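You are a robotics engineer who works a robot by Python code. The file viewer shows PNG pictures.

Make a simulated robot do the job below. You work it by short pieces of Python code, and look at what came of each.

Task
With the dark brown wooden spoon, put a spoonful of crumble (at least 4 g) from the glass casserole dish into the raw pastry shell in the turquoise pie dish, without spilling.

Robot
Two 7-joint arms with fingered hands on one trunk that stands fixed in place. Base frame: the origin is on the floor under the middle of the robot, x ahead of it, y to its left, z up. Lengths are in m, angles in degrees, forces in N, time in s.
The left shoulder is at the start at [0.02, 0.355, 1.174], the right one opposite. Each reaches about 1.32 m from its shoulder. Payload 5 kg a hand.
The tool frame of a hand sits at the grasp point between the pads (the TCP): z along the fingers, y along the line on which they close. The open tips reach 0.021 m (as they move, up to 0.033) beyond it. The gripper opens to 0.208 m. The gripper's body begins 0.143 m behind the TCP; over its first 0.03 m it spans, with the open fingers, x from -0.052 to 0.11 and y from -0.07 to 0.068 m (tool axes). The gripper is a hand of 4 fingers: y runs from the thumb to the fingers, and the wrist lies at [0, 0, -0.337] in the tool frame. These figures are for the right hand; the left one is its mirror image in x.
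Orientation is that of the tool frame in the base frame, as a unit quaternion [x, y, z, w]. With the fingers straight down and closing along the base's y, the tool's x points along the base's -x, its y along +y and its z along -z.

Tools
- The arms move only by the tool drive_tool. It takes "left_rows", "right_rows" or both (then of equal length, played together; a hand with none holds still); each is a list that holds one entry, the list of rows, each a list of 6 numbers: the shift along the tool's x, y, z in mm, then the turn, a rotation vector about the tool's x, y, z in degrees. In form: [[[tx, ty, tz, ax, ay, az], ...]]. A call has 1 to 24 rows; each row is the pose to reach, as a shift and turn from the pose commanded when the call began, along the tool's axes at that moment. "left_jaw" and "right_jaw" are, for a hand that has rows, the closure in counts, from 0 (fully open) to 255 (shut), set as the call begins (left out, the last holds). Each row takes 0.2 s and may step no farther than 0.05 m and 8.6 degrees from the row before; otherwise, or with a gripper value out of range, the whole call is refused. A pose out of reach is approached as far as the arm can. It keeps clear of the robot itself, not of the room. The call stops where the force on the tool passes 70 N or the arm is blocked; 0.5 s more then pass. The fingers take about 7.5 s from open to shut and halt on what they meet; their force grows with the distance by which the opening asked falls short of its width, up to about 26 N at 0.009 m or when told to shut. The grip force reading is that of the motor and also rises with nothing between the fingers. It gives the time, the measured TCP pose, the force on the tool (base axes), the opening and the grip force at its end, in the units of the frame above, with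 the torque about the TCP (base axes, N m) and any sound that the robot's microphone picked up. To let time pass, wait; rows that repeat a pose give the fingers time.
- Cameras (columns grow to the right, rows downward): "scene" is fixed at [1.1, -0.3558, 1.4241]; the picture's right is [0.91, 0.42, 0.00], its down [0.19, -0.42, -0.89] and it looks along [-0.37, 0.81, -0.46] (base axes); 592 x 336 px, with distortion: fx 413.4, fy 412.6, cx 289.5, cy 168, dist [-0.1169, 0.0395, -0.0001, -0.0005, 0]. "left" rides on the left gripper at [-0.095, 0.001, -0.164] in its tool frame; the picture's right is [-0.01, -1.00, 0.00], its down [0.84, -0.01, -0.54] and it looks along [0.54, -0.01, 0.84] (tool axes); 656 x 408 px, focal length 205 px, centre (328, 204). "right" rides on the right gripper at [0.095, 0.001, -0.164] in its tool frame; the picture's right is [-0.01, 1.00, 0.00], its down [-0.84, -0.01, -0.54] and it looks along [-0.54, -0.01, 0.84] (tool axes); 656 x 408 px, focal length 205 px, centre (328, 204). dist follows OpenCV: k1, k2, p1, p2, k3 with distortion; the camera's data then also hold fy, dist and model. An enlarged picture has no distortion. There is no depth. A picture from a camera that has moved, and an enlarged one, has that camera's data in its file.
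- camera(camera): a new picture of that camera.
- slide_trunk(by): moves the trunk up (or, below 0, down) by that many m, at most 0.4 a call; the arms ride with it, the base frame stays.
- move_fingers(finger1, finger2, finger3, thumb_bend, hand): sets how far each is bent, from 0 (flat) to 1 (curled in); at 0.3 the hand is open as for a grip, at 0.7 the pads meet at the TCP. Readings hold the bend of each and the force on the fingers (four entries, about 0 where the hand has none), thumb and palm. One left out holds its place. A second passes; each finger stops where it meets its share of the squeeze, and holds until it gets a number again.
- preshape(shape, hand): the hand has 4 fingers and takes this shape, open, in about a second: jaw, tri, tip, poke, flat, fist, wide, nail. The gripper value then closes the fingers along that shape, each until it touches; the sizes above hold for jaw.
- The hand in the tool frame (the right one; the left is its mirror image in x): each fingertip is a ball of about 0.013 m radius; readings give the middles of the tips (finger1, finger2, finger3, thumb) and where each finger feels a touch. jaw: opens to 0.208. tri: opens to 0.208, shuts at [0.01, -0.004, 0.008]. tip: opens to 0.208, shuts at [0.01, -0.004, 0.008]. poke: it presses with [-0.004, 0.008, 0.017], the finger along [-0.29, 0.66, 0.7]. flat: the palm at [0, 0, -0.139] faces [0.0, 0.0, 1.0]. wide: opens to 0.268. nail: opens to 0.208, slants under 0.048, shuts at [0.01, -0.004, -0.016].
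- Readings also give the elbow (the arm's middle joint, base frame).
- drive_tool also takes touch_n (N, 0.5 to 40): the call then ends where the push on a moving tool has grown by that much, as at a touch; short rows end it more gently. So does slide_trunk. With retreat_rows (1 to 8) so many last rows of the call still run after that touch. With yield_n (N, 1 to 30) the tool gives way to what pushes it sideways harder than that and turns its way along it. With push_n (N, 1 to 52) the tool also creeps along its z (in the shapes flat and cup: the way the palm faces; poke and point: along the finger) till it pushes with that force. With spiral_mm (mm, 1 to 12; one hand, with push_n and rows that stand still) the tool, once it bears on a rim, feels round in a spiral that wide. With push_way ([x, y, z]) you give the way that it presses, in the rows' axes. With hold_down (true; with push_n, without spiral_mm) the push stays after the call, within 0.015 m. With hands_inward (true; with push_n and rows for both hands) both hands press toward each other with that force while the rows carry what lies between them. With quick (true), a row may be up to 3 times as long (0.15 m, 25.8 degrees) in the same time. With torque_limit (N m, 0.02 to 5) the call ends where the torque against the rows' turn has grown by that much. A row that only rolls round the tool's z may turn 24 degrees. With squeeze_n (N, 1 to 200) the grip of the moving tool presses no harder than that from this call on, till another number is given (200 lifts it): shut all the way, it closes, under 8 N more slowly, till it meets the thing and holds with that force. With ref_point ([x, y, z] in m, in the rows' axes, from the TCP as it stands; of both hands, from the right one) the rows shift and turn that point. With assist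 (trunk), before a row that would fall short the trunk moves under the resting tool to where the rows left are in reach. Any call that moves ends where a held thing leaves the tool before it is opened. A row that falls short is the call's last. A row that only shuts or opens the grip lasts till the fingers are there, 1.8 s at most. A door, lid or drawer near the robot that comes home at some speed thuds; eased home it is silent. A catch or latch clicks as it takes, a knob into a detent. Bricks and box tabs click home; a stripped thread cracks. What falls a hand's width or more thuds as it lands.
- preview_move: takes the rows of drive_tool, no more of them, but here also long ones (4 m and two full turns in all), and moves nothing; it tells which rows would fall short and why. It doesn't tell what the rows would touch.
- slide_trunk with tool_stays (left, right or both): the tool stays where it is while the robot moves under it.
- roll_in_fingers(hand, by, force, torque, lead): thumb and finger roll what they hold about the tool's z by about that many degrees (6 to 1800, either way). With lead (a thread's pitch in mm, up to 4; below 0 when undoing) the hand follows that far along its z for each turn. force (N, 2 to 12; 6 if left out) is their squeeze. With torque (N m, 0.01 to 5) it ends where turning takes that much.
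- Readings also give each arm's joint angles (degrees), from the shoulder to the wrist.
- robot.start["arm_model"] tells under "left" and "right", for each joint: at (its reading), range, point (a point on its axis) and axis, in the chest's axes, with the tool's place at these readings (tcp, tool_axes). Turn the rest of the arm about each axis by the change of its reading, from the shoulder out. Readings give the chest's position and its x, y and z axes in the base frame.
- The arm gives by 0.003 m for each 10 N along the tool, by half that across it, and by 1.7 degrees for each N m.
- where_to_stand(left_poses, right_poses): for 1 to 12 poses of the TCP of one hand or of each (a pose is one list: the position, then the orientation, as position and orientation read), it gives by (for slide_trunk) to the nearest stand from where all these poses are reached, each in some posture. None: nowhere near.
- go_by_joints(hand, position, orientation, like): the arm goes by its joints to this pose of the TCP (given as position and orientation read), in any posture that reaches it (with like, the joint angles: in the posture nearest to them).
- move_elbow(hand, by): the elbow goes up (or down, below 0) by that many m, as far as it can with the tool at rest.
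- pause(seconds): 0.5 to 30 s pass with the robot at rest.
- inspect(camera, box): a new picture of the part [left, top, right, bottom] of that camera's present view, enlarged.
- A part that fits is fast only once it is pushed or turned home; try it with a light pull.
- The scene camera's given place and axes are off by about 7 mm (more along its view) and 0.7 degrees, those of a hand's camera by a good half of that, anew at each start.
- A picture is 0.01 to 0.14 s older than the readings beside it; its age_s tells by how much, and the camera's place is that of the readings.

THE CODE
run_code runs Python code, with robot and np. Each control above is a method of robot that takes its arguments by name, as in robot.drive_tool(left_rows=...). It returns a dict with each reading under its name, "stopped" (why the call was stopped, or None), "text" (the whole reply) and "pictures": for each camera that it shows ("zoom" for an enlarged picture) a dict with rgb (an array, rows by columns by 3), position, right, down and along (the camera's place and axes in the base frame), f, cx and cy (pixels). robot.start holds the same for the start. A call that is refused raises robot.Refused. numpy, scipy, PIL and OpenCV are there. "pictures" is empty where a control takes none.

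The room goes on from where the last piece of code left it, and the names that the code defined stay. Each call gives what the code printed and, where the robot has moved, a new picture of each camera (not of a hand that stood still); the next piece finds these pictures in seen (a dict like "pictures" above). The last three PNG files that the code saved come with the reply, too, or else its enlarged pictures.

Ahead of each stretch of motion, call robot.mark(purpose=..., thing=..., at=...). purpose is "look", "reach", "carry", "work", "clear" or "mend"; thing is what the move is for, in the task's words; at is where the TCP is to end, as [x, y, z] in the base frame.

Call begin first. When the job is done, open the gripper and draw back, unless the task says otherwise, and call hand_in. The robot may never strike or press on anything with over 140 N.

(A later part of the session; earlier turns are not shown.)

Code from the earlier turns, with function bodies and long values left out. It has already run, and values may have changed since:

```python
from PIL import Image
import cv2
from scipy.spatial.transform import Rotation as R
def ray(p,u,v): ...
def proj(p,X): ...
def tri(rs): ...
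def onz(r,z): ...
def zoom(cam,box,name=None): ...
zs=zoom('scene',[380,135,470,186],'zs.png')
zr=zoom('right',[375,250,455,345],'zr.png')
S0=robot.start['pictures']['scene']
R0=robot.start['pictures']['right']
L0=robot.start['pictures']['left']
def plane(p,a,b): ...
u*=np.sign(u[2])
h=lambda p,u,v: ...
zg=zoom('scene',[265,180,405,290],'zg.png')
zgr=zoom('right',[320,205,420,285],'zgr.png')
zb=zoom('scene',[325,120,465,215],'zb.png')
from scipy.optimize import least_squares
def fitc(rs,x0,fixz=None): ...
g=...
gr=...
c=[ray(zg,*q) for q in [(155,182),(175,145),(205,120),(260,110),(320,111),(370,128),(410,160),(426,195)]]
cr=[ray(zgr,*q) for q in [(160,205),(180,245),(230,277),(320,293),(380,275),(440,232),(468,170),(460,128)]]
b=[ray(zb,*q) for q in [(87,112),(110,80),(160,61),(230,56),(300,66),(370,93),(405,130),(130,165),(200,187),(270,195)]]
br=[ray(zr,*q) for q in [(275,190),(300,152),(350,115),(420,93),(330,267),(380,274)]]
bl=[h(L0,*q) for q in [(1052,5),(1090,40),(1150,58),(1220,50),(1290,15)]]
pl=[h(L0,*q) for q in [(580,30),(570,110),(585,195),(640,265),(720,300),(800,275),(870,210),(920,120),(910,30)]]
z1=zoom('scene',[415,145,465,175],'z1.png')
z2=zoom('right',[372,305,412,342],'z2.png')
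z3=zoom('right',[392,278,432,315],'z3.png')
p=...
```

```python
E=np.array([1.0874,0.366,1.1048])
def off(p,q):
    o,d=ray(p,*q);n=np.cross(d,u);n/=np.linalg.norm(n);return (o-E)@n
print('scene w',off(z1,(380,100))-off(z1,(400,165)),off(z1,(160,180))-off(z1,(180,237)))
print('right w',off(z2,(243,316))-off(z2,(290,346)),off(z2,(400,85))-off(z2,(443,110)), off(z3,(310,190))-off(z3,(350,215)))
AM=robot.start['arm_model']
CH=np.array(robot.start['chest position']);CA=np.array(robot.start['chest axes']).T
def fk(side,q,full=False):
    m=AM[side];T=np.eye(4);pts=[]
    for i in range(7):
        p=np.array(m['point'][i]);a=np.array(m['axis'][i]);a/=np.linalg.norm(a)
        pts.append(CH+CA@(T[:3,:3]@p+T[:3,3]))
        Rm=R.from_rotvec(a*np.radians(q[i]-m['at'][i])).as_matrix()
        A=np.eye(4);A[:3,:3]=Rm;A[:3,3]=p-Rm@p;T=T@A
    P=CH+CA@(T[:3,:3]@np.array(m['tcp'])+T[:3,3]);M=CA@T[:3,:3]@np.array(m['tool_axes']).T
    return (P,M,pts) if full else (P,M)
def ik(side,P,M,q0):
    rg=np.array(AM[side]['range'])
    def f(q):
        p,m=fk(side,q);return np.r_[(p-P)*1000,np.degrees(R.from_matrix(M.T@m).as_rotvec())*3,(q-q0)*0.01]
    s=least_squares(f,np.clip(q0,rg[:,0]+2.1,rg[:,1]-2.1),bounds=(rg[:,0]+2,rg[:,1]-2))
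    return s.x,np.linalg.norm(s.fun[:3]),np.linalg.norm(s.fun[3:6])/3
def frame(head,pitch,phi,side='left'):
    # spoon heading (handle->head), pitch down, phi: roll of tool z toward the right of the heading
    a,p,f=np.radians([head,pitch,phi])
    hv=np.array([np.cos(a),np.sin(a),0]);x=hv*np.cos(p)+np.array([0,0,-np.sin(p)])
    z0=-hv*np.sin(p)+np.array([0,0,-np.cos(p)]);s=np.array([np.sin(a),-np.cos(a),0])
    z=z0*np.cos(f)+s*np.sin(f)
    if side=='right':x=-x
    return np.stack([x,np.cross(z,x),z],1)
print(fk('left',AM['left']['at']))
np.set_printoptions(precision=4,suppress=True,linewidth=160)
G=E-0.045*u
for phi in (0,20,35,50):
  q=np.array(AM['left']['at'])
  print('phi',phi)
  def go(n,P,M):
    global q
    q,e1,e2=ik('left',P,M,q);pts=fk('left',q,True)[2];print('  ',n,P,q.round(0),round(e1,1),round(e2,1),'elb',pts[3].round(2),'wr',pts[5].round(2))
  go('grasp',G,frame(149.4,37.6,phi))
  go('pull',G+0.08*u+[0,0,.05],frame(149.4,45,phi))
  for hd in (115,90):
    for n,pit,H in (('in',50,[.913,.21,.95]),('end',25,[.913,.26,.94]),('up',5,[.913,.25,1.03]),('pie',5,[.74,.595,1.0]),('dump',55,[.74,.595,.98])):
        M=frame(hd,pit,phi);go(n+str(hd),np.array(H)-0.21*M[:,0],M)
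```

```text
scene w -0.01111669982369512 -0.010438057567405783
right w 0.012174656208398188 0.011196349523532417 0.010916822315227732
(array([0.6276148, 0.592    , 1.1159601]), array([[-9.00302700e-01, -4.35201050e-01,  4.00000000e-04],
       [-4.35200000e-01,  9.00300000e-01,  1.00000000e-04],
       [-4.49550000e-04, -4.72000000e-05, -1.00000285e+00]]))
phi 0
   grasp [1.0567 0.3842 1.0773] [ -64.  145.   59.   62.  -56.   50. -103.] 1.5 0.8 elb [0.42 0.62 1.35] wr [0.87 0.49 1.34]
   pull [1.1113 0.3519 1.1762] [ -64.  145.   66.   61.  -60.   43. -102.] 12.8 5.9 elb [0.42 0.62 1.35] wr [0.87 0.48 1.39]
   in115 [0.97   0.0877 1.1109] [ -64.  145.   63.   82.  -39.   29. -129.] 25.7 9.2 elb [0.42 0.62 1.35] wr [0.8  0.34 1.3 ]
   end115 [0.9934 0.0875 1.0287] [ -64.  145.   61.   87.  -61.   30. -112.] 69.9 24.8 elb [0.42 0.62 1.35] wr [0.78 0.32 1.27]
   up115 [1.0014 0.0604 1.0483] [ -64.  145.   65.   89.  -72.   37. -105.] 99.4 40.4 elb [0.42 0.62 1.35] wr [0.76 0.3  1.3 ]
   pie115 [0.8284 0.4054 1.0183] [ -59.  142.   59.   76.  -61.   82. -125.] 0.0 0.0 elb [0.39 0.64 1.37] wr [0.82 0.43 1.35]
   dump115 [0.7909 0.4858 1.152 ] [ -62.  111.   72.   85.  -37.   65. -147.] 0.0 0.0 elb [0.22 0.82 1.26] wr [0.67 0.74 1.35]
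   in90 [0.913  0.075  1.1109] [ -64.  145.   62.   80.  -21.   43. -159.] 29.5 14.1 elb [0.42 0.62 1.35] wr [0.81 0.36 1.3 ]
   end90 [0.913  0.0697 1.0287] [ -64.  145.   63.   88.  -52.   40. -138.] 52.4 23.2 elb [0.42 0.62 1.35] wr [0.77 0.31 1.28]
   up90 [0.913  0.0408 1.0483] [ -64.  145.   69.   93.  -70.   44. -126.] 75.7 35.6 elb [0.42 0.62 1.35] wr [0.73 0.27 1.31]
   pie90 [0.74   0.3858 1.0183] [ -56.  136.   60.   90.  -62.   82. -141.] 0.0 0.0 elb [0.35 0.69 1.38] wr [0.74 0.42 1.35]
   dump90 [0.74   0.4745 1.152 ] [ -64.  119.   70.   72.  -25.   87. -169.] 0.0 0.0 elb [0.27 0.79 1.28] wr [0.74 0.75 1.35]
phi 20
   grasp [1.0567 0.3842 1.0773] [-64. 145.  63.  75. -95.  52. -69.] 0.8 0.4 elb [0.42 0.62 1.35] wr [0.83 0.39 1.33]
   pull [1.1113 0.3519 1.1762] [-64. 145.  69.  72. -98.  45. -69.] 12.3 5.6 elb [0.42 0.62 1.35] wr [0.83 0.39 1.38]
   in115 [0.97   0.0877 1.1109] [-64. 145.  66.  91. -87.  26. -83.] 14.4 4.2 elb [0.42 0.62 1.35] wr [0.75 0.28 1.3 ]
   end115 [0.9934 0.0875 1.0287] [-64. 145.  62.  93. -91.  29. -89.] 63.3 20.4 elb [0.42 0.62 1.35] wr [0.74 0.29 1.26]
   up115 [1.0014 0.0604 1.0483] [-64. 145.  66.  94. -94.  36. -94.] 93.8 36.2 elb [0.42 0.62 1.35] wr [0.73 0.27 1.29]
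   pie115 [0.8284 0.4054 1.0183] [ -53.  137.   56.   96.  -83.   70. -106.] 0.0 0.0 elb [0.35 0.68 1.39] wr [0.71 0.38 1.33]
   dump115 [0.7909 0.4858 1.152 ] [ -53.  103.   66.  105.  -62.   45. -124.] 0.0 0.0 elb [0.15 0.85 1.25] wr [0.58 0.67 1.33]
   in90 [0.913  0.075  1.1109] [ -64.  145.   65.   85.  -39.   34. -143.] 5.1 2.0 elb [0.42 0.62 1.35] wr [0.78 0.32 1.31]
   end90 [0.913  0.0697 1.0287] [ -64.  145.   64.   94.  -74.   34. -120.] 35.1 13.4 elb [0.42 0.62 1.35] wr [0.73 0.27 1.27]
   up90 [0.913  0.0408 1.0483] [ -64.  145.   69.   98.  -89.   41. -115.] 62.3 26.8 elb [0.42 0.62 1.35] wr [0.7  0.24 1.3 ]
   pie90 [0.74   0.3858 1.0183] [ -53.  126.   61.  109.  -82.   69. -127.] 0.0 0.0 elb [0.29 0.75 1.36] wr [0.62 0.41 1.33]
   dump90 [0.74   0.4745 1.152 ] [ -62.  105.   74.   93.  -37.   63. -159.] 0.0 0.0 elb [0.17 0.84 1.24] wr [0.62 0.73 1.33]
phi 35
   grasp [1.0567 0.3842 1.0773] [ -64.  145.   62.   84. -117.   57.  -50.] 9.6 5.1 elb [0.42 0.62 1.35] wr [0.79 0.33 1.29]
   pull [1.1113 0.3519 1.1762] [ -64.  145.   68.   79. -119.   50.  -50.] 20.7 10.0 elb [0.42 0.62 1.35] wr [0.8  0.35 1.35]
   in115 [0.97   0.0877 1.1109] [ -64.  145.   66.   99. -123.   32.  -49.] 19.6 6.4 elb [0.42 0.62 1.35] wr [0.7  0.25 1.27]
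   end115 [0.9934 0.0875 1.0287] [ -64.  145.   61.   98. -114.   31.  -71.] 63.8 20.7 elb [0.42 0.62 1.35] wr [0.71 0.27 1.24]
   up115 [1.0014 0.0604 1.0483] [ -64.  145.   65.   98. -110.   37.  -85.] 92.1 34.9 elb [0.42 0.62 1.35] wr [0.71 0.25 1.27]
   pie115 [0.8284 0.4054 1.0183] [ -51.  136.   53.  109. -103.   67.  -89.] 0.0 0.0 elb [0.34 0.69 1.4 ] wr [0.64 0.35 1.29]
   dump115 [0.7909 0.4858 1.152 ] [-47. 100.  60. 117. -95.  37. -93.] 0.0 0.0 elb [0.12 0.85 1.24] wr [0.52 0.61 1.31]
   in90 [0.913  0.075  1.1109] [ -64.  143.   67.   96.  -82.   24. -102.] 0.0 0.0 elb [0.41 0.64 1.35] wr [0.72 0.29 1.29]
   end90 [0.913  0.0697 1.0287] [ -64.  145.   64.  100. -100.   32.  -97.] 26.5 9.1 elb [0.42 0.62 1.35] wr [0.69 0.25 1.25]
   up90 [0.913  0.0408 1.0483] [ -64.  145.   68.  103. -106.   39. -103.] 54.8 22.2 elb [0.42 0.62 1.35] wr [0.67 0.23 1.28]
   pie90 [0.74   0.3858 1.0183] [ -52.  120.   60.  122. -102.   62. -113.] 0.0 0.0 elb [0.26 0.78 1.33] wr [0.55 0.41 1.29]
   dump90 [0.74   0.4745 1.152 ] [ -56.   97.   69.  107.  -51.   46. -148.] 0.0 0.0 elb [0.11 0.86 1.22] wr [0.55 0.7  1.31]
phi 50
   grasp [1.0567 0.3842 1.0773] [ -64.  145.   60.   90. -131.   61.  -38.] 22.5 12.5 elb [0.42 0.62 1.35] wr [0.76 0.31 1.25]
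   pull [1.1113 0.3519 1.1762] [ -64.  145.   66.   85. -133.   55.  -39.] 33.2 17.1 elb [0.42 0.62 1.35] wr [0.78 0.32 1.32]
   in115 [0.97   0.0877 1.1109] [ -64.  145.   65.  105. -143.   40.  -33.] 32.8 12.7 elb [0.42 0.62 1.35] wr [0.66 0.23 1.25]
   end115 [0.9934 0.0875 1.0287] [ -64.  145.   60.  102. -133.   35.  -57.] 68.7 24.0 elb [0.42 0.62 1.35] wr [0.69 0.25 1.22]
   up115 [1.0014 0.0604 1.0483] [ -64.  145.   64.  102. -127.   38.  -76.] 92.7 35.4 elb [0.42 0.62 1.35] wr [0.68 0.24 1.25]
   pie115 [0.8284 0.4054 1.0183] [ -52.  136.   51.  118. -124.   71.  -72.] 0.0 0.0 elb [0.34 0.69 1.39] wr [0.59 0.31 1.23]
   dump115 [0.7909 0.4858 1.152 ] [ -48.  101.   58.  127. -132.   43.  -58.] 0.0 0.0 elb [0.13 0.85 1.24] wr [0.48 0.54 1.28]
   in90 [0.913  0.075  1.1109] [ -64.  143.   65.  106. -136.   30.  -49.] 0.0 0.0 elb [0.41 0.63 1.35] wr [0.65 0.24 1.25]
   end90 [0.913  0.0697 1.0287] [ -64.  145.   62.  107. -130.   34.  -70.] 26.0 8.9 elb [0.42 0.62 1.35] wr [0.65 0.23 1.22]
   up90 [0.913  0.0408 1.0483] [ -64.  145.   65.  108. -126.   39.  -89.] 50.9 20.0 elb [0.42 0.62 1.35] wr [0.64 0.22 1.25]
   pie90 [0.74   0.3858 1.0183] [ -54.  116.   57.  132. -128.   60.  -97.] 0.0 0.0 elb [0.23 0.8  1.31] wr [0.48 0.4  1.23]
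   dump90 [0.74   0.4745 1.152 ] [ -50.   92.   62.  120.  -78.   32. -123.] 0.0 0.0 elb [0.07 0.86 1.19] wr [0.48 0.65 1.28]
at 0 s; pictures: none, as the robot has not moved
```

```python
for phi in (0,15,30):
  q=np.array([105,25,-100,50,-60,50,-100.])
  print('phi',phi)
  go('pre',G-0.12*frame(149.4,37.6,phi)[:,2],frame(149.4,37.6,phi))
  go('grasp',G,frame(149.4,37.6,phi))
  go('pull',G+0.08*u+[0,0,.05],frame(149.4,45,phi))
  M=frame(149.4,60,phi);go('out',np.array([.96,.44,1.09])-.21*M[:,0],M)
  for hd in (100,75,55):
    hv=np.array([np.cos(np.radians(hd)),np.sin(np.radians(hd)),0]);C=np.array([.913,.235,0])
    for n,pit,H in (('in',50,C-.04*hv+[0,0,.97]),('end',22,C+.04*hv+[0,0,.94]),('up',0,C+.02*hv+[0,0,1.02]),('pie',0,[.74,.595,1.0]),('dump',55,[.74,.595,.98])):
        M=frame(hd,pit,phi);go(n+str(hd),np.array(H)-0.21*M[:,0],M)
```

```text
phi 0
   pre [0.9937 0.4214 1.1724] [ 117.   43. -106.   68.  -68.   63.  -98.] 0.0 0.0 elb [0.38 0.68 1.35] wr [0.82 0.53 1.44]
   grasp [1.0567 0.3842 1.0773] [ 109.   37. -107.   60.  -68.   56. -101.] 0.0 0.0 elb [0.43 0.63 1.31] wr [0.88 0.49 1.34]
   pull [1.1113 0.3519 1.1762] [ 110.   30. -102.   48.  -65.   56. -105.] 0.0 0.0 elb [0.46 0.58 1.32] wr [0.91 0.47 1.41]
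   out [1.0504 0.3866 1.2719] [ 115.   46. -100.   71.  -69.   43.  -98.] 0.0 0.0 elb [0.37 0.7  1.33] wr [0.8  0.54 1.44]
   in100 [0.9434 0.0627 1.1309] [  99.   25.  -86.   57.  -50.   67. -141.] 0.0 0.0 elb [0.49 0.54 1.25] wr [0.9  0.32 1.35]
   end100 [0.9399 0.0826 1.0187] [ 104.   14.  -99.   49.  -61.   79. -136.] 0.0 0.0 elb [0.51 0.44 1.29] wr [0.92 0.21 1.33]
   up100 [0.946  0.0479 1.02  ] [ 103.  -14. -106.    9.  -69.   98. -147.] 1.9 1.2 elb [0.5  0.2  1.27] wr [0.94 0.05 1.36]
   pie100 [0.7765 0.3882 1.    ] [ 114.   42. -108.   85.  -72.   90. -130.] 0.0 0.0 elb [0.4  0.67 1.33] wr [0.78 0.39 1.34]
   dump100 [0.7609 0.4764 1.152 ] [ 105.   66.  -92.   77.  -36.   81. -157.] 0.0 0.0 elb [0.26 0.8  1.24] wr [0.71 0.75 1.35]
   in75 [0.8677 0.066  1.1309] [ 101.   20.  -91.   46.  -36.   87. -165.] 0.0 0.0 elb [0.5  0.49 1.27] wr [0.93 0.32 1.35]
   end75 [0.873  0.0856 1.0187] [ 106.   15. -104.   53.  -52.   84. -160.] 0.0 0.0 elb [0.51 0.46 1.3 ] wr [0.91 0.21 1.33]
   up75 [0.8638 0.0515 1.02  ] [ 112.    4. -112.   52.  -61.   89. -151.] 0.0 0.0 elb [0.5  0.35 1.35] wr [0.86 0.05 1.36]
   pie75 [0.6856 0.3922 1.    ] [ 123.   48. -117.  100.  -69.   85. -148.] 0.0 0.0 elb [0.34 0.71 1.36] wr [0.69 0.39 1.34]
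   dump75 [0.7088 0.4787 1.152 ] [  95.   57.  -76.   64.  -38.  106. -170.] 0.0 0.0 elb [0.33 0.76 1.21] wr [0.78 0.75 1.35]
   in55 [0.8126 0.0917 1.1309] [  89.   12.  -52.   40.  -67.  113. -170.] 2.5 1.9 elb [0.53 0.44 1.19] wr [0.95 0.31 1.35]
   end55 [0.8243 0.1083 1.0187] [  89.   15.  -64.   56.  -83.  108. -170.] 0.0 0.0 elb [0.52 0.45 1.18] wr [0.9  0.21 1.33]
   up55 [0.804  0.0794 1.02  ] [  93.   12.  -72.   69.  -95.  109. -159.] 0.0 0.0 elb [0.53 0.43 1.21] wr [0.8  0.08 1.36]
   pie55 [0.6195 0.423  1.    ] [  86.   56.  -66.  110.  -85.  111. -161.] 0.0 0.0 elb [0.33 0.76 1.17] wr [0.62 0.42 1.34]
   dump55 [0.6709 0.4963 1.152 ] [  89.   57.  -66.   68.  -41.  113. -170.] 14.8 12.6 elb [0.32 0.77 1.18] wr [0.77 0.74 1.35]
phi 15
   pre [0.98   0.3934 1.1692] [ 124.   42. -114.   82.  -87.   59.  -74.] 0.0 0.0 elb [0.37 0.67 1.38] wr [0.76 0.42 1.43]
   grasp [1.0567 0.3842 1.0773] [ 115.   36. -114.   72.  -88.   52.  -77.] 0.0 0.0 elb [0.42 0.63 1.34] wr [0.84 0.41 1.34]
   pull [1.1113 0.3519 1.1762] [ 115.   31. -110.   62.  -85.   50.  -80.] 0.0 0.0 elb [0.44 0.58 1.36] wr [0.87 0.39 1.41]
   out [1.0504 0.3866 1.2719] [ 121.   45. -108.   81.  -98.   41.  -66.] 0.0 0.0 elb [0.36 0.69 1.36] wr [0.76 0.46 1.43]
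   in100 [0.9434 0.0627 1.1309] [ 100.   32.  -87.   77.  -68.   50. -122.] 0.0 0.0 elb [0.46 0.6  1.25] wr [0.81 0.29 1.34]
   end100 [0.9399 0.0826 1.0187] [ 106.   22.  -99.   71.  -77.   65. -119.] 0.0 0.0 elb [0.49 0.51 1.3 ] wr [0.83 0.19 1.32]
   up100 [0.946  0.0479 1.02  ] [ 108.    3. -105.   52.  -79.   82. -123.] 0.0 0.0 elb [0.51 0.35 1.33] wr [0.86 0.03 1.35]
   pie100 [0.7765 0.3882 1.    ] [ 117.   48. -109.  100.  -85.   81. -119.] 0.0 0.0 elb [0.36 0.71 1.33] wr [0.69 0.37 1.33]
   dump100 [0.7609 0.4764 1.152 ] [ 109.   75.  -95.   93.  -44.   62. -149.] 0.0 0.0 elb [0.18 0.84 1.23] wr [0.63 0.72 1.34]
   in75 [0.8677 0.066  1.1309] [ 103.   32.  -92.   70.  -42.   63. -156.] 0.0 0.0 elb [0.46 0.59 1.27] wr [0.85 0.33 1.34]
   end75 [0.873  0.0856 1.0187] [ 110.   26. -106.   75.  -60.   64. -148.] 0.0 0.0 elb [0.47 0.54 1.33] wr [0.82 0.23 1.32]
   up75 [0.8638 0.0515 1.02  ] [ 117.   13. -114.   74.  -69.   71. -139.] 0.0 0.0 elb [0.48 0.43 1.39] wr [0.78 0.07 1.35]
   pie75 [0.6856 0.3922 1.    ] [ 129.   56. -120.  113.  -79.   73. -142.] 0.0 0.0 elb [0.28 0.76 1.35] wr [0.6  0.41 1.33]
   dump75 [0.7088 0.4787 1.152 ] [ 101.   68.  -86.   79.  -35.   86. -170.] 0.0 0.0 elb [0.24 0.81 1.22] wr [0.69 0.76 1.34]
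   in55 [0.8126 0.0917 1.1309] [  96.   29.  -79.   62.  -44.   85. -170.] 0.0 0.0 elb [0.48 0.57 1.23] wr [0.88 0.35 1.34]
   end55 [0.8243 0.1083 1.0187] [ 100.   29.  -89.   76.  -65.   78. -166.] 0.0 0.0 elb [0.48 0.57 1.25] wr [0.82 0.26 1.32]
   up55 [0.804  0.0794 1.02  ] [ 108.   24.  -96.   86.  -81.   79. -152.] 0.0 0.0 elb [0.48 0.53 1.32] wr [0.73 0.13 1.35]
   pie55 [0.6195 0.423  1.    ] [ 111.   68.  -96.  119.  -81.   84. -163.] 0.0 0.0 elb [0.23 0.81 1.25] wr [0.55 0.47 1.33]
   dump55 [0.6709 0.4963 1.152 ] [  76.   57.  -44.   70.  -48.  113. -170.] 2.6 2.2 elb [0.32 0.77 1.13] wr [0.74 0.77 1.34]
phi 30
   pre [0.9716 0.3648 1.1597] [ 123.   37. -114.   90. -107.   67.  -53.] 0.0 0.0 elb [0.39 0.63 1.4 ] wr [0.73 0.31 1.39]
   grasp [1.0567 0.3842 1.0773] [ 115.   33. -116.   78. -109.   59.  -56.] 0.0 0.0 elb [0.43 0.6  1.35] wr [0.82 0.33 1.31]
   pull [1.1113 0.3519 1.1762] [ 116.   28. -112.   68. -107.   56.  -58.] 0.0 0.0 elb [0.45 0.56 1.37] wr [0.85 0.31 1.38]
   out [1.0504 0.3866 1.2719] [ 121.   41. -109.   86. -121.   53.  -43.] 0.0 0.0 elb [0.38 0.66 1.37] wr [0.75 0.37 1.42]
   in100 [0.9434 0.0627 1.1309] [107.  35. -98.  91. -93.  38. -92.] 0.0 0.0 elb [0.44 0.62 1.29] wr [0.74 0.25 1.32]
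   end100 [0.9399 0.0826 1.0187] [ 110.   25. -107.   86.  -95.   55.  -98.] 0.0 0.0 elb [0.47 0.54 1.33] wr [0.75 0.16 1.29]
   up100 [0.946  0.0479 1.02  ] [ 113.    8. -110.   71.  -92.   72. -107.] 0.0 0.0 elb [0.5  0.39 1.36] wr [0.78 0.02 1.31]
   pie100 [0.7765 0.3882 1.    ] [ 122.   51. -116.  113. -101.   72. -107.] 0.0 0.0 elb [0.32 0.73 1.34] wr [0.61 0.36 1.29]
   dump100 [0.7609 0.4764 1.152 ] [ 119.   81. -105.  107.  -59.   45. -135.] 0.0 0.0 elb [0.12 0.85 1.22] wr [0.55 0.68 1.32]
   in75 [0.8677 0.066  1.1309] [ 107.   39.  -98.   88.  -52.   41. -144.] 0.0 0.0 elb [0.42 0.65 1.29] wr [0.76 0.33 1.32]
   end75 [0.873  0.0856 1.0187] [ 115.   32. -113.   92.  -74.   44. -132.] 0.0 0.0 elb [0.44 0.59 1.35] wr [0.74 0.23 1.29]
   up75 [0.8638 0.0515 1.02  ] [ 123.   17. -120.   91.  -84.   54. -123.] 0.0 0.0 elb [0.45 0.48 1.43] wr [0.7  0.1  1.31]
   pie75 [0.6856 0.3922 1.    ] [ 135.   63. -128.  125.  -93.   60. -134.] 0.0 0.0 elb [0.22 0.79 1.34] wr [0.52 0.44 1.29]
   dump75 [0.7088 0.4787 1.152 ] [ 117.   78. -106.   94.  -33.   65. -170.] 0.0 0.0 elb [0.15 0.85 1.23] wr [0.61 0.75 1.32]
   in55 [0.8126 0.0917 1.1309] [ 103.   40.  -94.   81.  -36.   59. -170.] 0.0 0.0 elb [0.43 0.65 1.26] wr [0.8  0.37 1.32]
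   end55 [0.8243 0.1083 1.0187] [ 110.   37. -106.   91.  -61.   52. -163.] 0.0 0.0 elb [0.42 0.64 1.31] wr [0.75 0.29 1.29]
   up55 [0.804  0.0794 1.02  ] [ 120.   29. -114.  101.  -83.   53. -144.] 0.0 0.0 elb [0.43 0.58 1.39] wr [0.67 0.18 1.31]
   pie55 [0.6195 0.423  1.    ] [ 127.   78. -114.  127.  -85.   65. -165.] 0.0 0.0 elb [0.14 0.85 1.25] wr [0.48 0.52 1.29]
   dump55 [0.6709 0.4963 1.152 ] [  65.   64.  -34.   81.  -48.   99. -170.] 0.0 0.0 elb [0.25 0.8  1.1 ] wr [0.67 0.79 1.32]
at 0 s; pictures: none, as the robot has not moved
```

```python
q0=np.array(AM['left']['at'])
Mg=frame(149.4,37.6,20);Ppre=G-0.12*Mg[:,2]
for seed in ([124,42,-114,82,-87,59,-74.],[90,42,-70,82,-100,70,-90.]):
  q1,e1,e2=ik('left',Ppre,Mg,np.array(seed));print(q1,e1,e2)
  for s in np.linspace(0,1,11):
    P,M,pts=fk('left',q0+(q1-q0)*s,True);print(round(s,1),P.round(3),'z',M[:,2].round(2),'elb',pts[3].round(2),'wr',pts[5].round(2))
def rows_to(P0,M0,poses):
    out=[]
    for P,M in poses:
        out.append([float(v) for v in np.r_[M0.T@(np.array(P)-P0)*1000,np.degrees(R.from_matrix(M0.T@M).as_rotvec())]])
    return out
PL=np.array(robot.start['left_position']);ML=R.from_quat(robot.start['left_orientation']).as_matrix()
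poses=[(Ppre,Mg),(G,Mg)]
M=frame(149.4,55,20);poses.append((np.array([.96,.44,1.09])-.21*M[:,0],M))
hd=85;hv=np.array([np.cos(np.radians(hd)),np.sin(np.radians(hd)),0])
for n,pit,H in (('in',50,C-.04*hv+[0,0,.97]),('end',22,C+.04*hv+[0,0,.94]),('up',0,C+.02*hv+[0,0,1.02])):
    M=frame(hd,pit,20);poses.append((np.array(H)-0.21*M[:,0],M))
print(robot.preview_move(left_rows=[rows_to(PL,ML,poses)])['text'])
```

```text
[ 125.2978   39.8841 -116.1618   85.487   -93.3897   59.4243  -66.0257] 0.00021838120645589678 0.00028695753761728225
0.0 [0.628 0.592 1.116] z [ 0.  0. -1.] elb [0.18 0.72 1.49] wr [0.63 0.59 1.45]
0.1 [0.602 0.72  1.122] z [ 0.14 -0.05 -0.99] elb [0.09 0.78 1.45] wr [0.56 0.74 1.46]
0.2 [0.579 0.803 1.085] z [ 0.24 -0.12 -0.96] elb [0.03 0.82 1.38] wr [0.5  0.84 1.41]
0.3 [0.582 0.834 1.021] z [ 0.32 -0.2  -0.93] elb [0.01 0.85 1.29] wr [0.48 0.9  1.33]
0.4 [0.621 0.813 0.955] z [ 0.37 -0.28 -0.89] elb [0.03 0.86 1.21] wr [0.5  0.91 1.25]
0.5 [0.687 0.749 0.912] z [ 0.39 -0.35 -0.85] elb [0.09 0.86 1.16] wr [0.56 0.87 1.2 ]
0.6 [0.764 0.658 0.902] z [ 0.4  -0.38 -0.83] elb [0.16 0.84 1.13] wr [0.63 0.79 1.18]
0.7 [0.836 0.559 0.927] z [ 0.41 -0.37 -0.83] elb [0.25 0.81 1.15] wr [0.7  0.68 1.21]
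0.8 [0.896 0.472 0.981] z [ 0.45 -0.3  -0.84] elb [0.32 0.77 1.21] wr [0.74 0.57 1.26]
0.9 [0.943 0.41  1.06 ] z [ 0.54 -0.17 -0.82] elb [0.36 0.72 1.29] wr [0.76 0.47 1.34]
1.0 [0.977 0.384 1.167] z [ 0.67  0.   -0.74] elb [0.37 0.66 1.4 ] wr [0.75 0.38 1.42]
[  97.9304   41.6897  -73.6089   85.4885 -114.4423   81.1285  -71.6993] 0.00033519712551187744 0.00045723534500771305
0.0 [0.628 0.592 1.116] z [ 0.  0. -1.] elb [0.18 0.72 1.49] wr [0.63 0.59 1.45]
0.1 [0.607 0.71  1.128] z [ 0.12 -0.02 -0.99] elb [0.1  0.78 1.45] wr [0.57 0.72 1.46]
0.2 [0.585 0.796 1.105] z [ 0.21 -0.04 -0.98] elb [0.05 0.82 1.38] wr [0.52 0.81 1.43]
0.3 [0.58  0.844 1.058] z [ 0.27 -0.09 -0.96] elb [0.02 0.85 1.31] wr [0.49 0.87 1.38]
0.4 [0.603 0.852 1.002] z [ 0.32 -0.13 -0.94] elb [0.03 0.86 1.23] wr [0.5  0.9  1.32]
0.5 [0.653 0.822 0.956] z [ 0.35 -0.17 -0.92] elb [0.07 0.86 1.16] wr [0.53 0.88 1.27]
0.6 [0.724 0.762 0.934] z [ 0.38 -0.2  -0.9 ] elb [0.14 0.85 1.12] wr [0.59 0.83 1.24]
0.7 [0.802 0.679 0.945] z [ 0.42 -0.2  -0.89] elb [0.22 0.82 1.1 ] wr [0.66 0.75 1.24]
0.8 [0.876 0.583 0.99 ] z [ 0.47 -0.16 -0.87] elb [0.3  0.78 1.12] wr [0.72 0.64 1.28]
0.9 [0.937 0.482 1.066] z [ 0.56 -0.09 -0.83] elb [0.37 0.73 1.17] wr [0.75 0.51 1.34]
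1.0 [0.977 0.384 1.167] z [ 0.67  0.   -0.74] elb [0.42 0.67 1.24] wr [0.75 0.38 1.42]
left hand would fall short: row 5, 6 (row 5: joint 1, 2 at its end (1 is at the shoulder); short by 0.104 m and 30.0 degrees; another posture of the arm reaches the last pose; with assist the robot looks for a place from which the rows are in reach)
left fingertips at the last pose, as now bent (base frame): [[1.007, 0.007, 1.053], [1.012, 0.064, 1.053], [0.793, 0.084, 0.973], [0.788, 0.026, 0.973]]
at 0 s; pictures: scene
```

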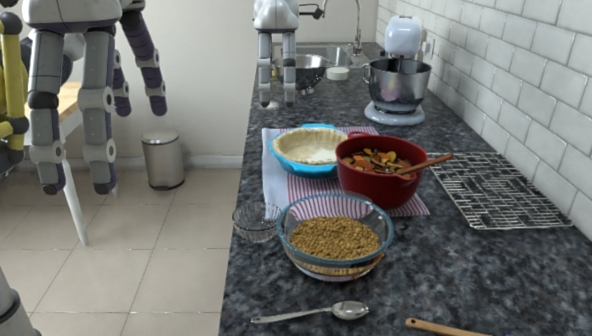

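```python
from scipy.spatial.transform import Slerp
cmd={s:(np.array(robot.start[s+'_position']),R.from_quat(robot.start[s+'_orientation']).as_matrix()) for s in ('left','right')}
last=robot.start
def meas(r,s='left'): return np.array(r[s+'_position']),R.from_quat(r[s+'_orientation']).as_matrix()
def lin(A,B,n,ease=True):
    sl=Slerp([0,1],R.from_matrix([A[1],B[1]]));out=[]
    for i in range(1,n+1):
        s=i/n
        if ease:s=s*s*(3-2*s)
        out.append((A[0]+(np.array(B[0])-A[0])*s,sl(s).as_matrix()))
    return out
def show(r,s='left'):
    print('t',r['time'],'stopped',r['stopped'])
    for k in ('position','orientation','contact_force','torque','gripper_width','grip_force','finger forces','fingertips','joint angles','elbow'): print('  ',k,r.get(s+'_'+k))
    for l in r['text'].split('\n'):
        if not l.startswith(('left_','right_','time','chest axes')) or 'touch' in l or 'mean' in l: print('  #',l)
def drive(left=None,right=None,**kw):
    global last
    a={}
    for s,p in (('left',left),('right',right)):
        if p is not None:a[s+'_rows']=[rows_to(*cmd[s],p)]
    r=robot.drive_tool(**a,**kw);last=r
    for s,p in (('left',left),('right',right)):
        if p is not None:
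            m=meas(r,s)
            cmd[s]=m if (r['stopped'] or np.linalg.norm(m[0]-p[-1][0])>0.005) else (np.array(p[-1][0]),p[-1][1])
    return r
Ppre=G-0.15*Mg[:,2]
robot.mark(purpose='reach',thing='dark brown wooden spoon',at=[float(v) for v in G])
M1=Slerp([0,1],R.from_matrix([cmd['left'][1],Mg]))(0.4).as_matrix()
r=drive(left=lin(cmd['left'],(np.array([.63,.59,1.19]),M1),16),left_jaw=200);show(r)
q1,_,_=ik('left',Ppre,Mg,np.array([115,42,-100,85,-95,65,-70.]));print(q1)
try:
    r=robot.go_by_joints(hand='left',position=[float(v) for v in Ppre],orientation=[float(v) for v in R.from_matrix(Mg).as_quat()],like=[float(v) for v in q1]);last=r;show(r)
    cmd['left']=meas(r)
except robot.Refused as e: print('refused',e)
```

```text
t 3.5 stopped None
   position [0.6294, 0.5898, 1.1907]
   orientation [-0.06, 0.987, 0.031, 0.148]
   contact_force [0.8, -0.4, -0.9]
   torque [-0.05, -0.02, 0.0]
   gripper_width 0.0451
   grip_force 0.0
   finger forces [0.0, 0.0, 0.0, 0.0, 0.1, 0.1]
   fingertips [[-0.0284, 0.0347, 0.0076], [0.0294, 0.0356, 0.0077], [0.0283, -0.0354, 0.0074], [-0.0292, -0.035, 0.0085]]
   joint angles [-8.4, 127.2, 23.7, 106.3, -63.1, 77.5, -54.6]
   elbow [0.1029, 0.7539, 1.4895]
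  # left joints allow a turn about the tool's z of: [120.0, -240.0]
  # trunk travel left (down, up): [-0.552, 0.069]
  # chest position: [0.0009, 0.0002, 1.1737]
[ 118.4551   43.2566 -101.7822   87.6105  -99.6922   68.8739  -66.5654]
t 13.0 stopped None
   position [0.9558, 0.3838, 1.19]
   orientation [0.191, 0.914, 0.075, 0.349]
   contact_force [-0.6, -0.8, -0.5]
   torque [0.02, 0.04, 0.09]
   gripper_width 0.0451
   grip_force 0.0
   finger forces [0.0, 0.0, 0.1, 0.0, 0.1, 0.1]
   fingertips [[-0.0284, 0.0347, 0.0076], [0.0294, 0.0356, 0.0077], [0.0283, -0.0354, 0.0074], [-0.0292, -0.035, 0.0085]]
   joint angles [116.5, 43.4, -98.8, 87.4, -101.0, 70.4, -66.7]
   elbow [0.3778, 0.6785, 1.3446]
  # trunk travel left (down, up): [-0.552, 0.069]
  # chest position: [0.001, -0.0002, 1.1737]
at 13 s; pictures: scene, left
```

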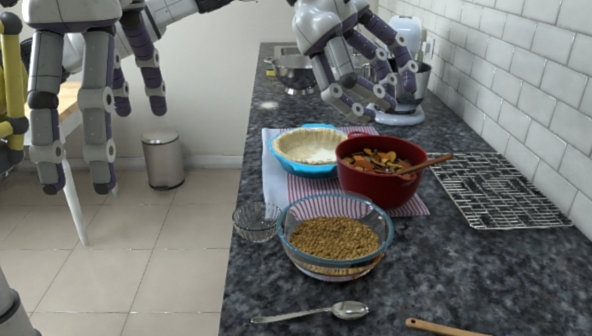

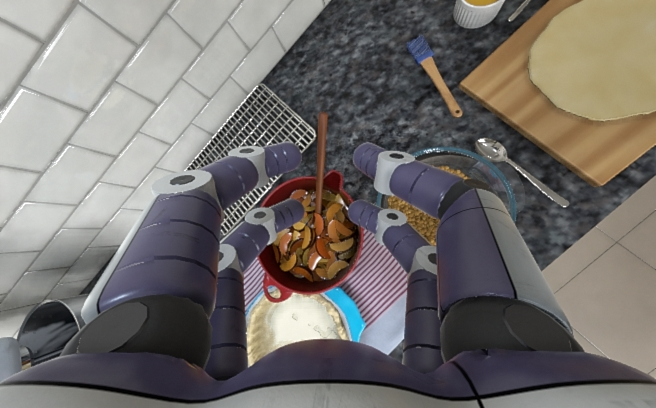

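```python
L1=seen['left'];S1=seen['scene'];r1=last
print({a:b for a,b in L1.items() if a!='rgb'})
zl1=zoom('left',[280,100,370,225],'zl1.png')
zl2=zoom('left',[240,165,390,310],'zl2.png')
R1=robot.camera(camera='right')['pictures']['right']
zs1=zoom('scene',[300,40,470,200],'zs1.png')
print(proj(zl1,E),proj(zl1,E-0.15*u))
```

```text
{'position': array([0.9128, 0.3465, 1.3687]), 'right': array([-0.2868, -0.9219, -0.2605]), 'down': array([-0.9387,  0.3248, -0.116 ]), 'along': array([ 0.1915,  0.2113, -0.9585]), 'f': 205.1, 'cx': 328.0, 'cy': 204.0, 'age_s': 0.034}
[339.3985  46.9271] [334.2791 338.2518]
at 13 s; pictures: zl1.png, zl2.png, zs1.png
```

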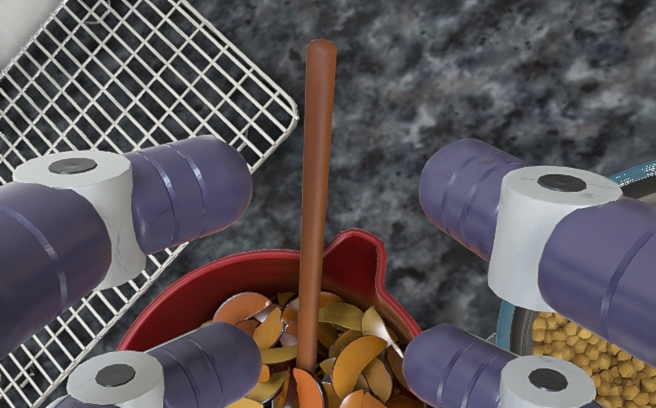

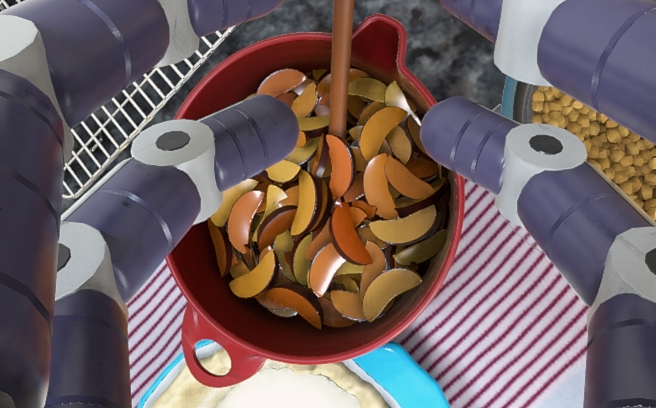

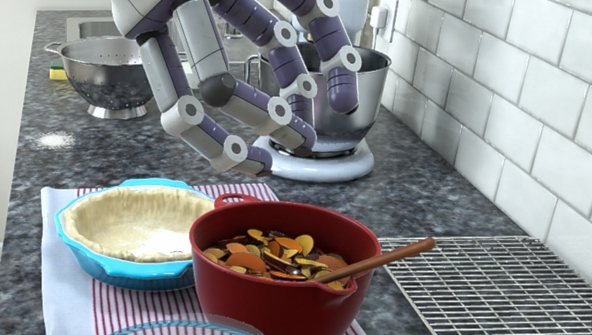

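```python
ca=zoom('scene',[240,280,440,336],'ca.png')
cb=zoom('right',[270,185,350,305],'cb.png')
cc=zoom('left',[430,70,600,215],'cc.png')
```

```text
at 13 s; pictures: ca.png, cb.png, cc.png
```

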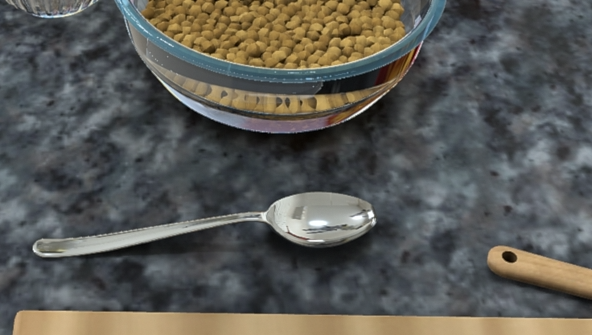

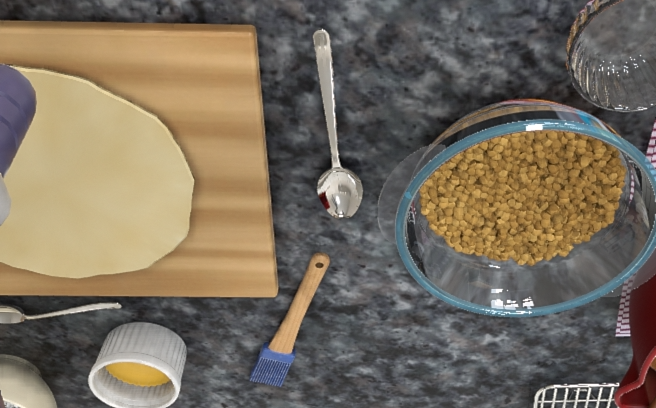

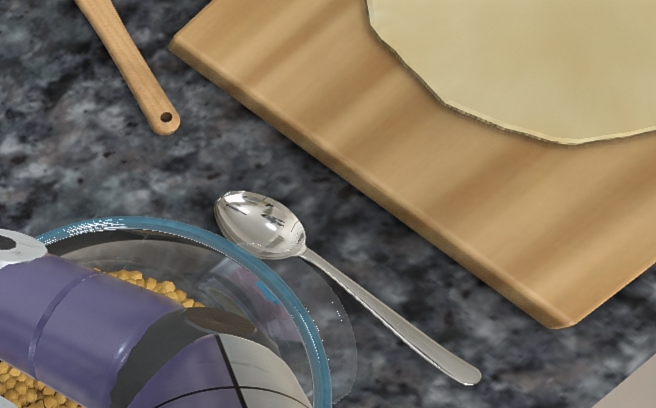

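```python
def tips(r,s):
    P,M=meas(r,s);return [P+M@np.array(t) for t in r[s+'_fingertips']]
def sphere_outline(p,X,rad=0.013):
    o=np.array(p['position']);d=X-o;D=np.linalg.norm(d);d/=D
    a=np.cross(d,[0.3,0.2,1]);a/=np.linalg.norm(a);b=np.cross(d,a);t=np.linspace(0,2*np.pi,40)[:,None]
    return proj(p,o+D*(d*np.sqrt(1-(rad/D)**2)+rad/D*(a*np.cos(t)+b*np.sin(t))))
def overlay(p,name,spheres=(),lines=(),pts=()):
    im=np.ascontiguousarray(p['rgb']).copy()
    for X in spheres: cv2.polylines(im,[(sphere_outline(p,X)*16).astype(np.int32)],True,(0,255,0),1,cv2.LINE_AA,4)
    for l in lines: cv2.polylines(im,[(proj(p,np.array(l))*16).astype(np.int32)],False,(0,255,255),1,cv2.LINE_AA,4)
    for X in pts: cv2.circle(im,tuple(int(v) for v in proj(p,X)*16),32,(255,0,255),-1,cv2.LINE_AA,4)
    Image.fromarray(im).save(name)
fa=zoom('scene',[335,60,425,130]);overlay(fa,'fa.png',tips(r1,'left'))
fb=zoom('scene',[20,80,190,205]);overlay(fb,'fb.png',tips(r1,'right'))
fc=zoom('left',[255,130,400,235]);overlay(fc,'fc.png',tips(r1,'left'))
for p,s in ((fa,'left'),(fb,'right'),(fc,'left')): print(proj(p,np.array(tips(r1,s))).round(1).tolist())
```

```text
[[431.6, 130.4], [335.8, 186.5], [242.5, 270.2], [339.9, 218.2]]
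[[350.7, 85.1], [445.4, 86.8], [295.3, 270.3], [152.2, 270.4]]
[[175.9, 126.6], [192.0, 335.6], [462.4, 336.2], [486.8, 126.2]]
at 13 s; pictures: fa.png, fb.png, fc.png
```

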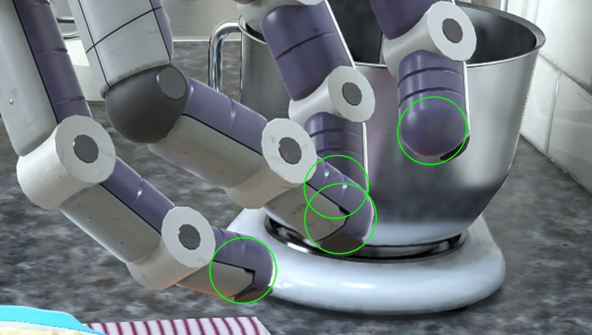

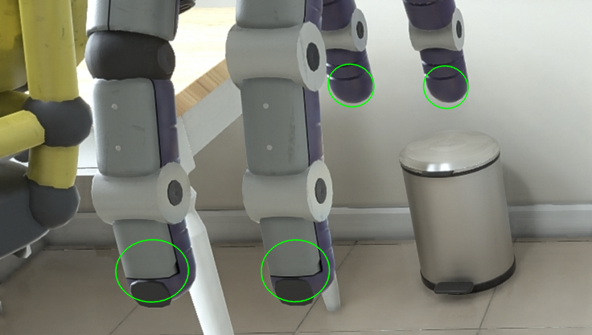

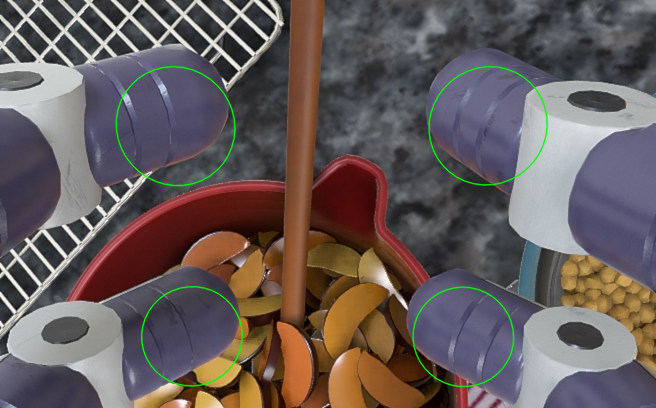

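```python
def corr(p,x):
    A=np.stack([p['right'],p['down'],p['along']],1);B=A@R.from_rotvec(np.radians(x[3:6])).as_matrix()
    q=dict(p);q['position']=np.array(p['position'])+A@x[:3]/1000;q['right'],q['down'],q['along']=B.T;return q
def ang(p,X,uv):
    o,d=ray(p,*uv);e=X-o;e/=np.linalg.norm(e);return np.degrees(np.cross(d,e))
TL=tips(r1,'left');TR=tips(r1,'right')
known=[('s',fa,TL[0],(433,127)),('s',fa,TL[2],(244,267)),('s',fa,TL[3],(341,216)),
 ('s',fb,TR[0],(351,81)),('s',fb,TR[1],(446,83)),('s',fb,TR[2],(300,269)),('s',fb,TR[3],(158,270)),
 ('l',fc,TL[0],(168,104)),('l',fc,TL[1],(188,316)),('l',fc,TL[2],(457,318)),('l',fc,TL[3],(485,106))]
hh=lambda u_,v_:(u_/2-.25,v_/2-.25)
tr={'hole':[('s',ca,(509,256)),('r',cb,(319,265)),('l',cc,(166,117))],
'msend':[('s',ca,(33,248)),('r',cb,(321,29)),('l',cc,(479,382))],
'msneck':[('s',ca,(265,216)),('r',cb,(336,166)),('l',cc,(303,252))],
'board1':[('s',ca,(18,312)),('r',cb,(254,28)),('l',cc,(570,322))],
'board2':[('r',cb,(276,295)),('l',cc,(173,38))],
'end':[('s',z1,(442,115)),('r',z2,(238,381)),('l',zl1,(322,40))],
'spout':[('s',zs,(230,283)),('r',z3,(140,280)),('l',fc,(362,163))],
'towel1':[('s',S0,hh(525,257)),('l',L0,hh(463,324)),('r',R0,hh(1217,369))],
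'towel2':[('s',zg,(581,103)),('r',zr,(240,145))]}
names=list(tr);X0=[tri([ray(p,*uv) for _,p,uv in tr[n]])[0] for n in names]
def res(x):
    c={'s':x[:6],'r':x[6:12],'l':x[12:18]};o=[x[:3]/[5,5,8],x[3:6]/.5,x[6:9]/3,x[9:12]/.35,x[12:15]/3,x[15:18]/.35]
    for k,p,X,uv in known:o.append(ang(corr(p,c[k]),X,uv)/(0.08 if k=='s' else .2))
    for i,n in enumerate(names):
        for k,p,uv in tr[n]:o.append(ang(corr(p,c[k]),x[18+3*i:21+3*i],uv)/0.1)
    return np.concatenate(o)
s=least_squares(res,np.r_[np.zeros(18),np.ravel(X0)],loss='soft_l1',x_scale=np.r_[np.ones(18),np.ones(3*len(names))*.001])
CAL={'s':s.x[:6],'r':s.x[6:12],'l':s.x[12:18]};print(CAL,s.cost)
for i,n in enumerate(names):print(n,s.x[18+3*i:21+3*i],np.round(np.array(tri([ray(corr(p,CAL[k]),*uv) for k,p,uv in tr[n]])[1])*1000,1))
cs=lambda p:corr(p,CAL['s']);cr_=lambda p:corr(p,CAL['r']);cl=lambda p:corr(p,CAL['l'])
pls=[plane(cs(zs),(468,137),(130,251)),plane(cr_(zr),(199,377),(337,165)),plane(cl(zl1),(321.5,50),(307,360))]
N=np.array([n for _,n in pls]);u2=np.linalg.svd(N)[2][-1];u2*=np.sign(u2[2]);print(u2,N@u2,np.degrees(np.arcsin(u2[2])),np.degrees(np.arctan2(-u2[1],-u2[0])))
E2=s.x[18+3*names.index('end'):][:3]
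A=np.vstack([N,u2]);b=np.r_[[o@n for o,n in pls],E2@u2];E2=np.linalg.lstsq(A,b,rcond=None)[0];print(E2,A@E2-b)
```

```text
{'s': array([-2.9002, -5.2167, -1.6   , -0.594 ,  0.1906, -0.229 ]), 'r': array([1.7917, 2.1786, 3.6095, 0.1237, 0.7874, 0.032 ]), 'l': array([ 0.8278,  5.0834, -0.3455,  0.085 ,  0.0471,  0.102 ])} 16.815509854201988
hole [1.0889 0.1302 0.9207] [0.2 0.4 0.3]
msend [0.8525 0.0344 0.9126] [0.5 0.5 0.3]
msneck [0.9632 0.0952 0.9268] [0.3 0.6 0.5]
board1 [ 0.8709 -0.0129  0.9226] [0.9 2.1 2.2]
board2 [1.1419 0.1062 0.9247] [0.1 0.1]
end [1.0894 0.3725 1.1043] [0.5 0.6 0.6]
spout [1.0246 0.3907 1.0305] [2.8 0.5 2.5]
towel1 [0.5002 0.7338 0.9124] [2.  1.3 1.5]
towel2 [1.0673 0.4591 0.9149] [0. 0.]
[ 0.6446 -0.444   0.6223] [ 0.0031 -0.0045  0.0023] 38.48763317956383 145.43815062201136
[1.0897 0.3727 1.1042] [ 0.0005 -0.0007  0.0004 -0.    ]
at 13 s; pictures: none, as the robot has not moved
```

```python
g=[ray(cs(zg),*q) for q in [(125,140),(150,85),(200,57),(280,44),(360,55),(430,92),(463,150),(440,205),(380,237),(300,246),(220,232),(150,190)]]
gr=[ray(cr_(zgr),*q) for q in [(130,245),(150,175),(220,117),(330,85),(420,95),(490,135),(521,205),(490,290),(420,340),(300,367),(200,345),(145,295)]]
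gl=[ray(cl(cc),*q) for q in [(60,232),(130,221),(220,243),(290,300),(321,380)]]
print('glass rim',fitc(g+gr+gl,[.9,.25,1,.11]))
c=[ray(cs(zg),*q) for q in [(155,182),(175,145),(205,120),(260,110),(320,111),(370,128),(410,160),(426,195)]]
cr=[ray(cr_(zgr),*q) for q in [(160,205),(180,245),(230,277),(320,293),(380,275),(440,232),(468,170),(460,128)]]
print('crumble',fitc(c+cr+[ray(cl(cc),*q) for q in [(130,272),(175,287)]],[.9,.25,.96,.09]))
b=[ray(cs(zb),*q) for q in [(87,112),(110,80),(160,61),(230,56),(300,66),(370,93),(405,130),(130,165),(200,187),(270,195)]]
br=[ray(cr_(zr),*q) for q in [(275,190),(300,152),(350,115),(420,93),(330,267),(380,274)]]
bl=[h(cl(L0),*q) for q in [(1052,5),(1090,40),(1150,58),(1220,50),(1290,15)]]+[ray(cl(zl2),*q) for q in [(300,35),(220,70),(172,260),(240,343),(330,358),(420,305),(461,220)]]
print('red',fitc(b+br+bl,[.93,.45,1.03,.11]))
p=[h(cs(S0),*q) for q in [(545,290),(560,270),(600,258),(650,257),(690,268),(565,312),(610,324),(660,325)]]
pl=[h(cl(L0),*q) for q in [(580,30),(570,110),(585,195),(640,265),(720,300),(800,275),(870,210),(920,120),(910,30)]]
print('pie',fitc(p+pl,[.7,.6,.97,.11]))
Mg=frame(145.4,38.5,22);G=E2-0.046*u2-0.007*Mg[:,2];print(G)
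robot.mark(purpose='reach',thing='dark brown wooden spoon',at=[float(v) for v in G])
r=drive(left=lin(cmd['left'],(G,Mg),12),left_jaw=216);show(r)
fc=cl(zoom('left',[255,100,400,260]));overlay(fc,'fc.png',tips(r,'left'),[[E2,E2-.15*u2]])
fa=cs(zoom('scene',[385,125,475,190]));overlay(fa,'fa.png',tips(r,'left'),[[E2,E2-.15*u2]])
fb=cr_(zoom('right',[365,280,435,350]));overlay(fb,'fb.png',tips(r,'left'),[[E2,E2-.15*u2]])
```

```text
glass rim (array([0.9145, 0.2452, 0.9807, 0.1041]), array([ 0.6, -0.4, -0.9,  0.2,  1.3, -0.3, -1.7, -1.1, -0.2,  0.5,  1.6,  1.3, -0.4,  0.9, -0.4, -0.2, -0.6, -0.4, -0.6,  1.1,  0.2,  0.7,  0.9, -0.3,  0.1,
        0.1, -0.4, -0.4, -1.2]))
crumble (array([0.9145, 0.2468, 0.9391, 0.0864]), array([ 0.2, -1.9,  1.6, -2.3,  0.3, -0.2, -1.6, -1.8,  1.3,  0.7, -1.5,  2.8,  1. ,  0.6,  0.7,  0.7, -0.3, -0.2]))
red (array([0.9392, 0.4781, 1.0286, 0.1009]), array([ 0. , -0.7,  1.1,  2.6,  1.7,  0.7, -0.4,  2.5, -0.1, -0.8, -0.7, -0.2,  2.2,  0.6,  0. ,  0.9,  3.3,  1.7,  0.5,  0.3, -2.7,  0.8, -1.5, -3.8, -2.5,
       -2.9, -2.8,  0.2]))
pie (array([0.7389, 0.5894, 0.9674, 0.11  ]), array([ 5.6,  3.6,  1.4,  4.1,  1.5,  4.6,  1.1,  2.3, -1.3, -2.5, -2.2, -5.5, -1.8, -5.1, -4.2,  3.4, -4.9]))
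[1.0552 0.3933 1.0806]
t 15.8 stopped None
   position [1.0557, 0.392, 1.0786]
   orientation [0.215, 0.903, 0.076, 0.363]
   contact_force [0.4, 0.4, 0.3]
   torque [-0.02, 0.0, -0.01]
   gripper_width 0.0325
   grip_force 0.0
   finger forces [0.1, 0.0, 0.0, 0.1, 0.1, 0.0]
   fingertips [[-0.0289, 0.0278, 0.0079], [0.0287, 0.0282, 0.0085], [0.0289, -0.0282, 0.0088], [-0.0296, -0.0284, 0.0086]]
   joint angles [107.2, 38.9, -101.0, 75.9, -104.4, 58.2, -73.5]
   elbow [0.4248, 0.6488, 1.2919]
  # left joints allow a turn about the tool's z of: [100.0, -250.0]
  # trunk travel left (down, up): [-0.552, 0.069]
  # chest position: [-0.0001, 0.0003, 1.1727]
at 16 s; pictures: scene, left, fc.png, fa.png, fb.png
```

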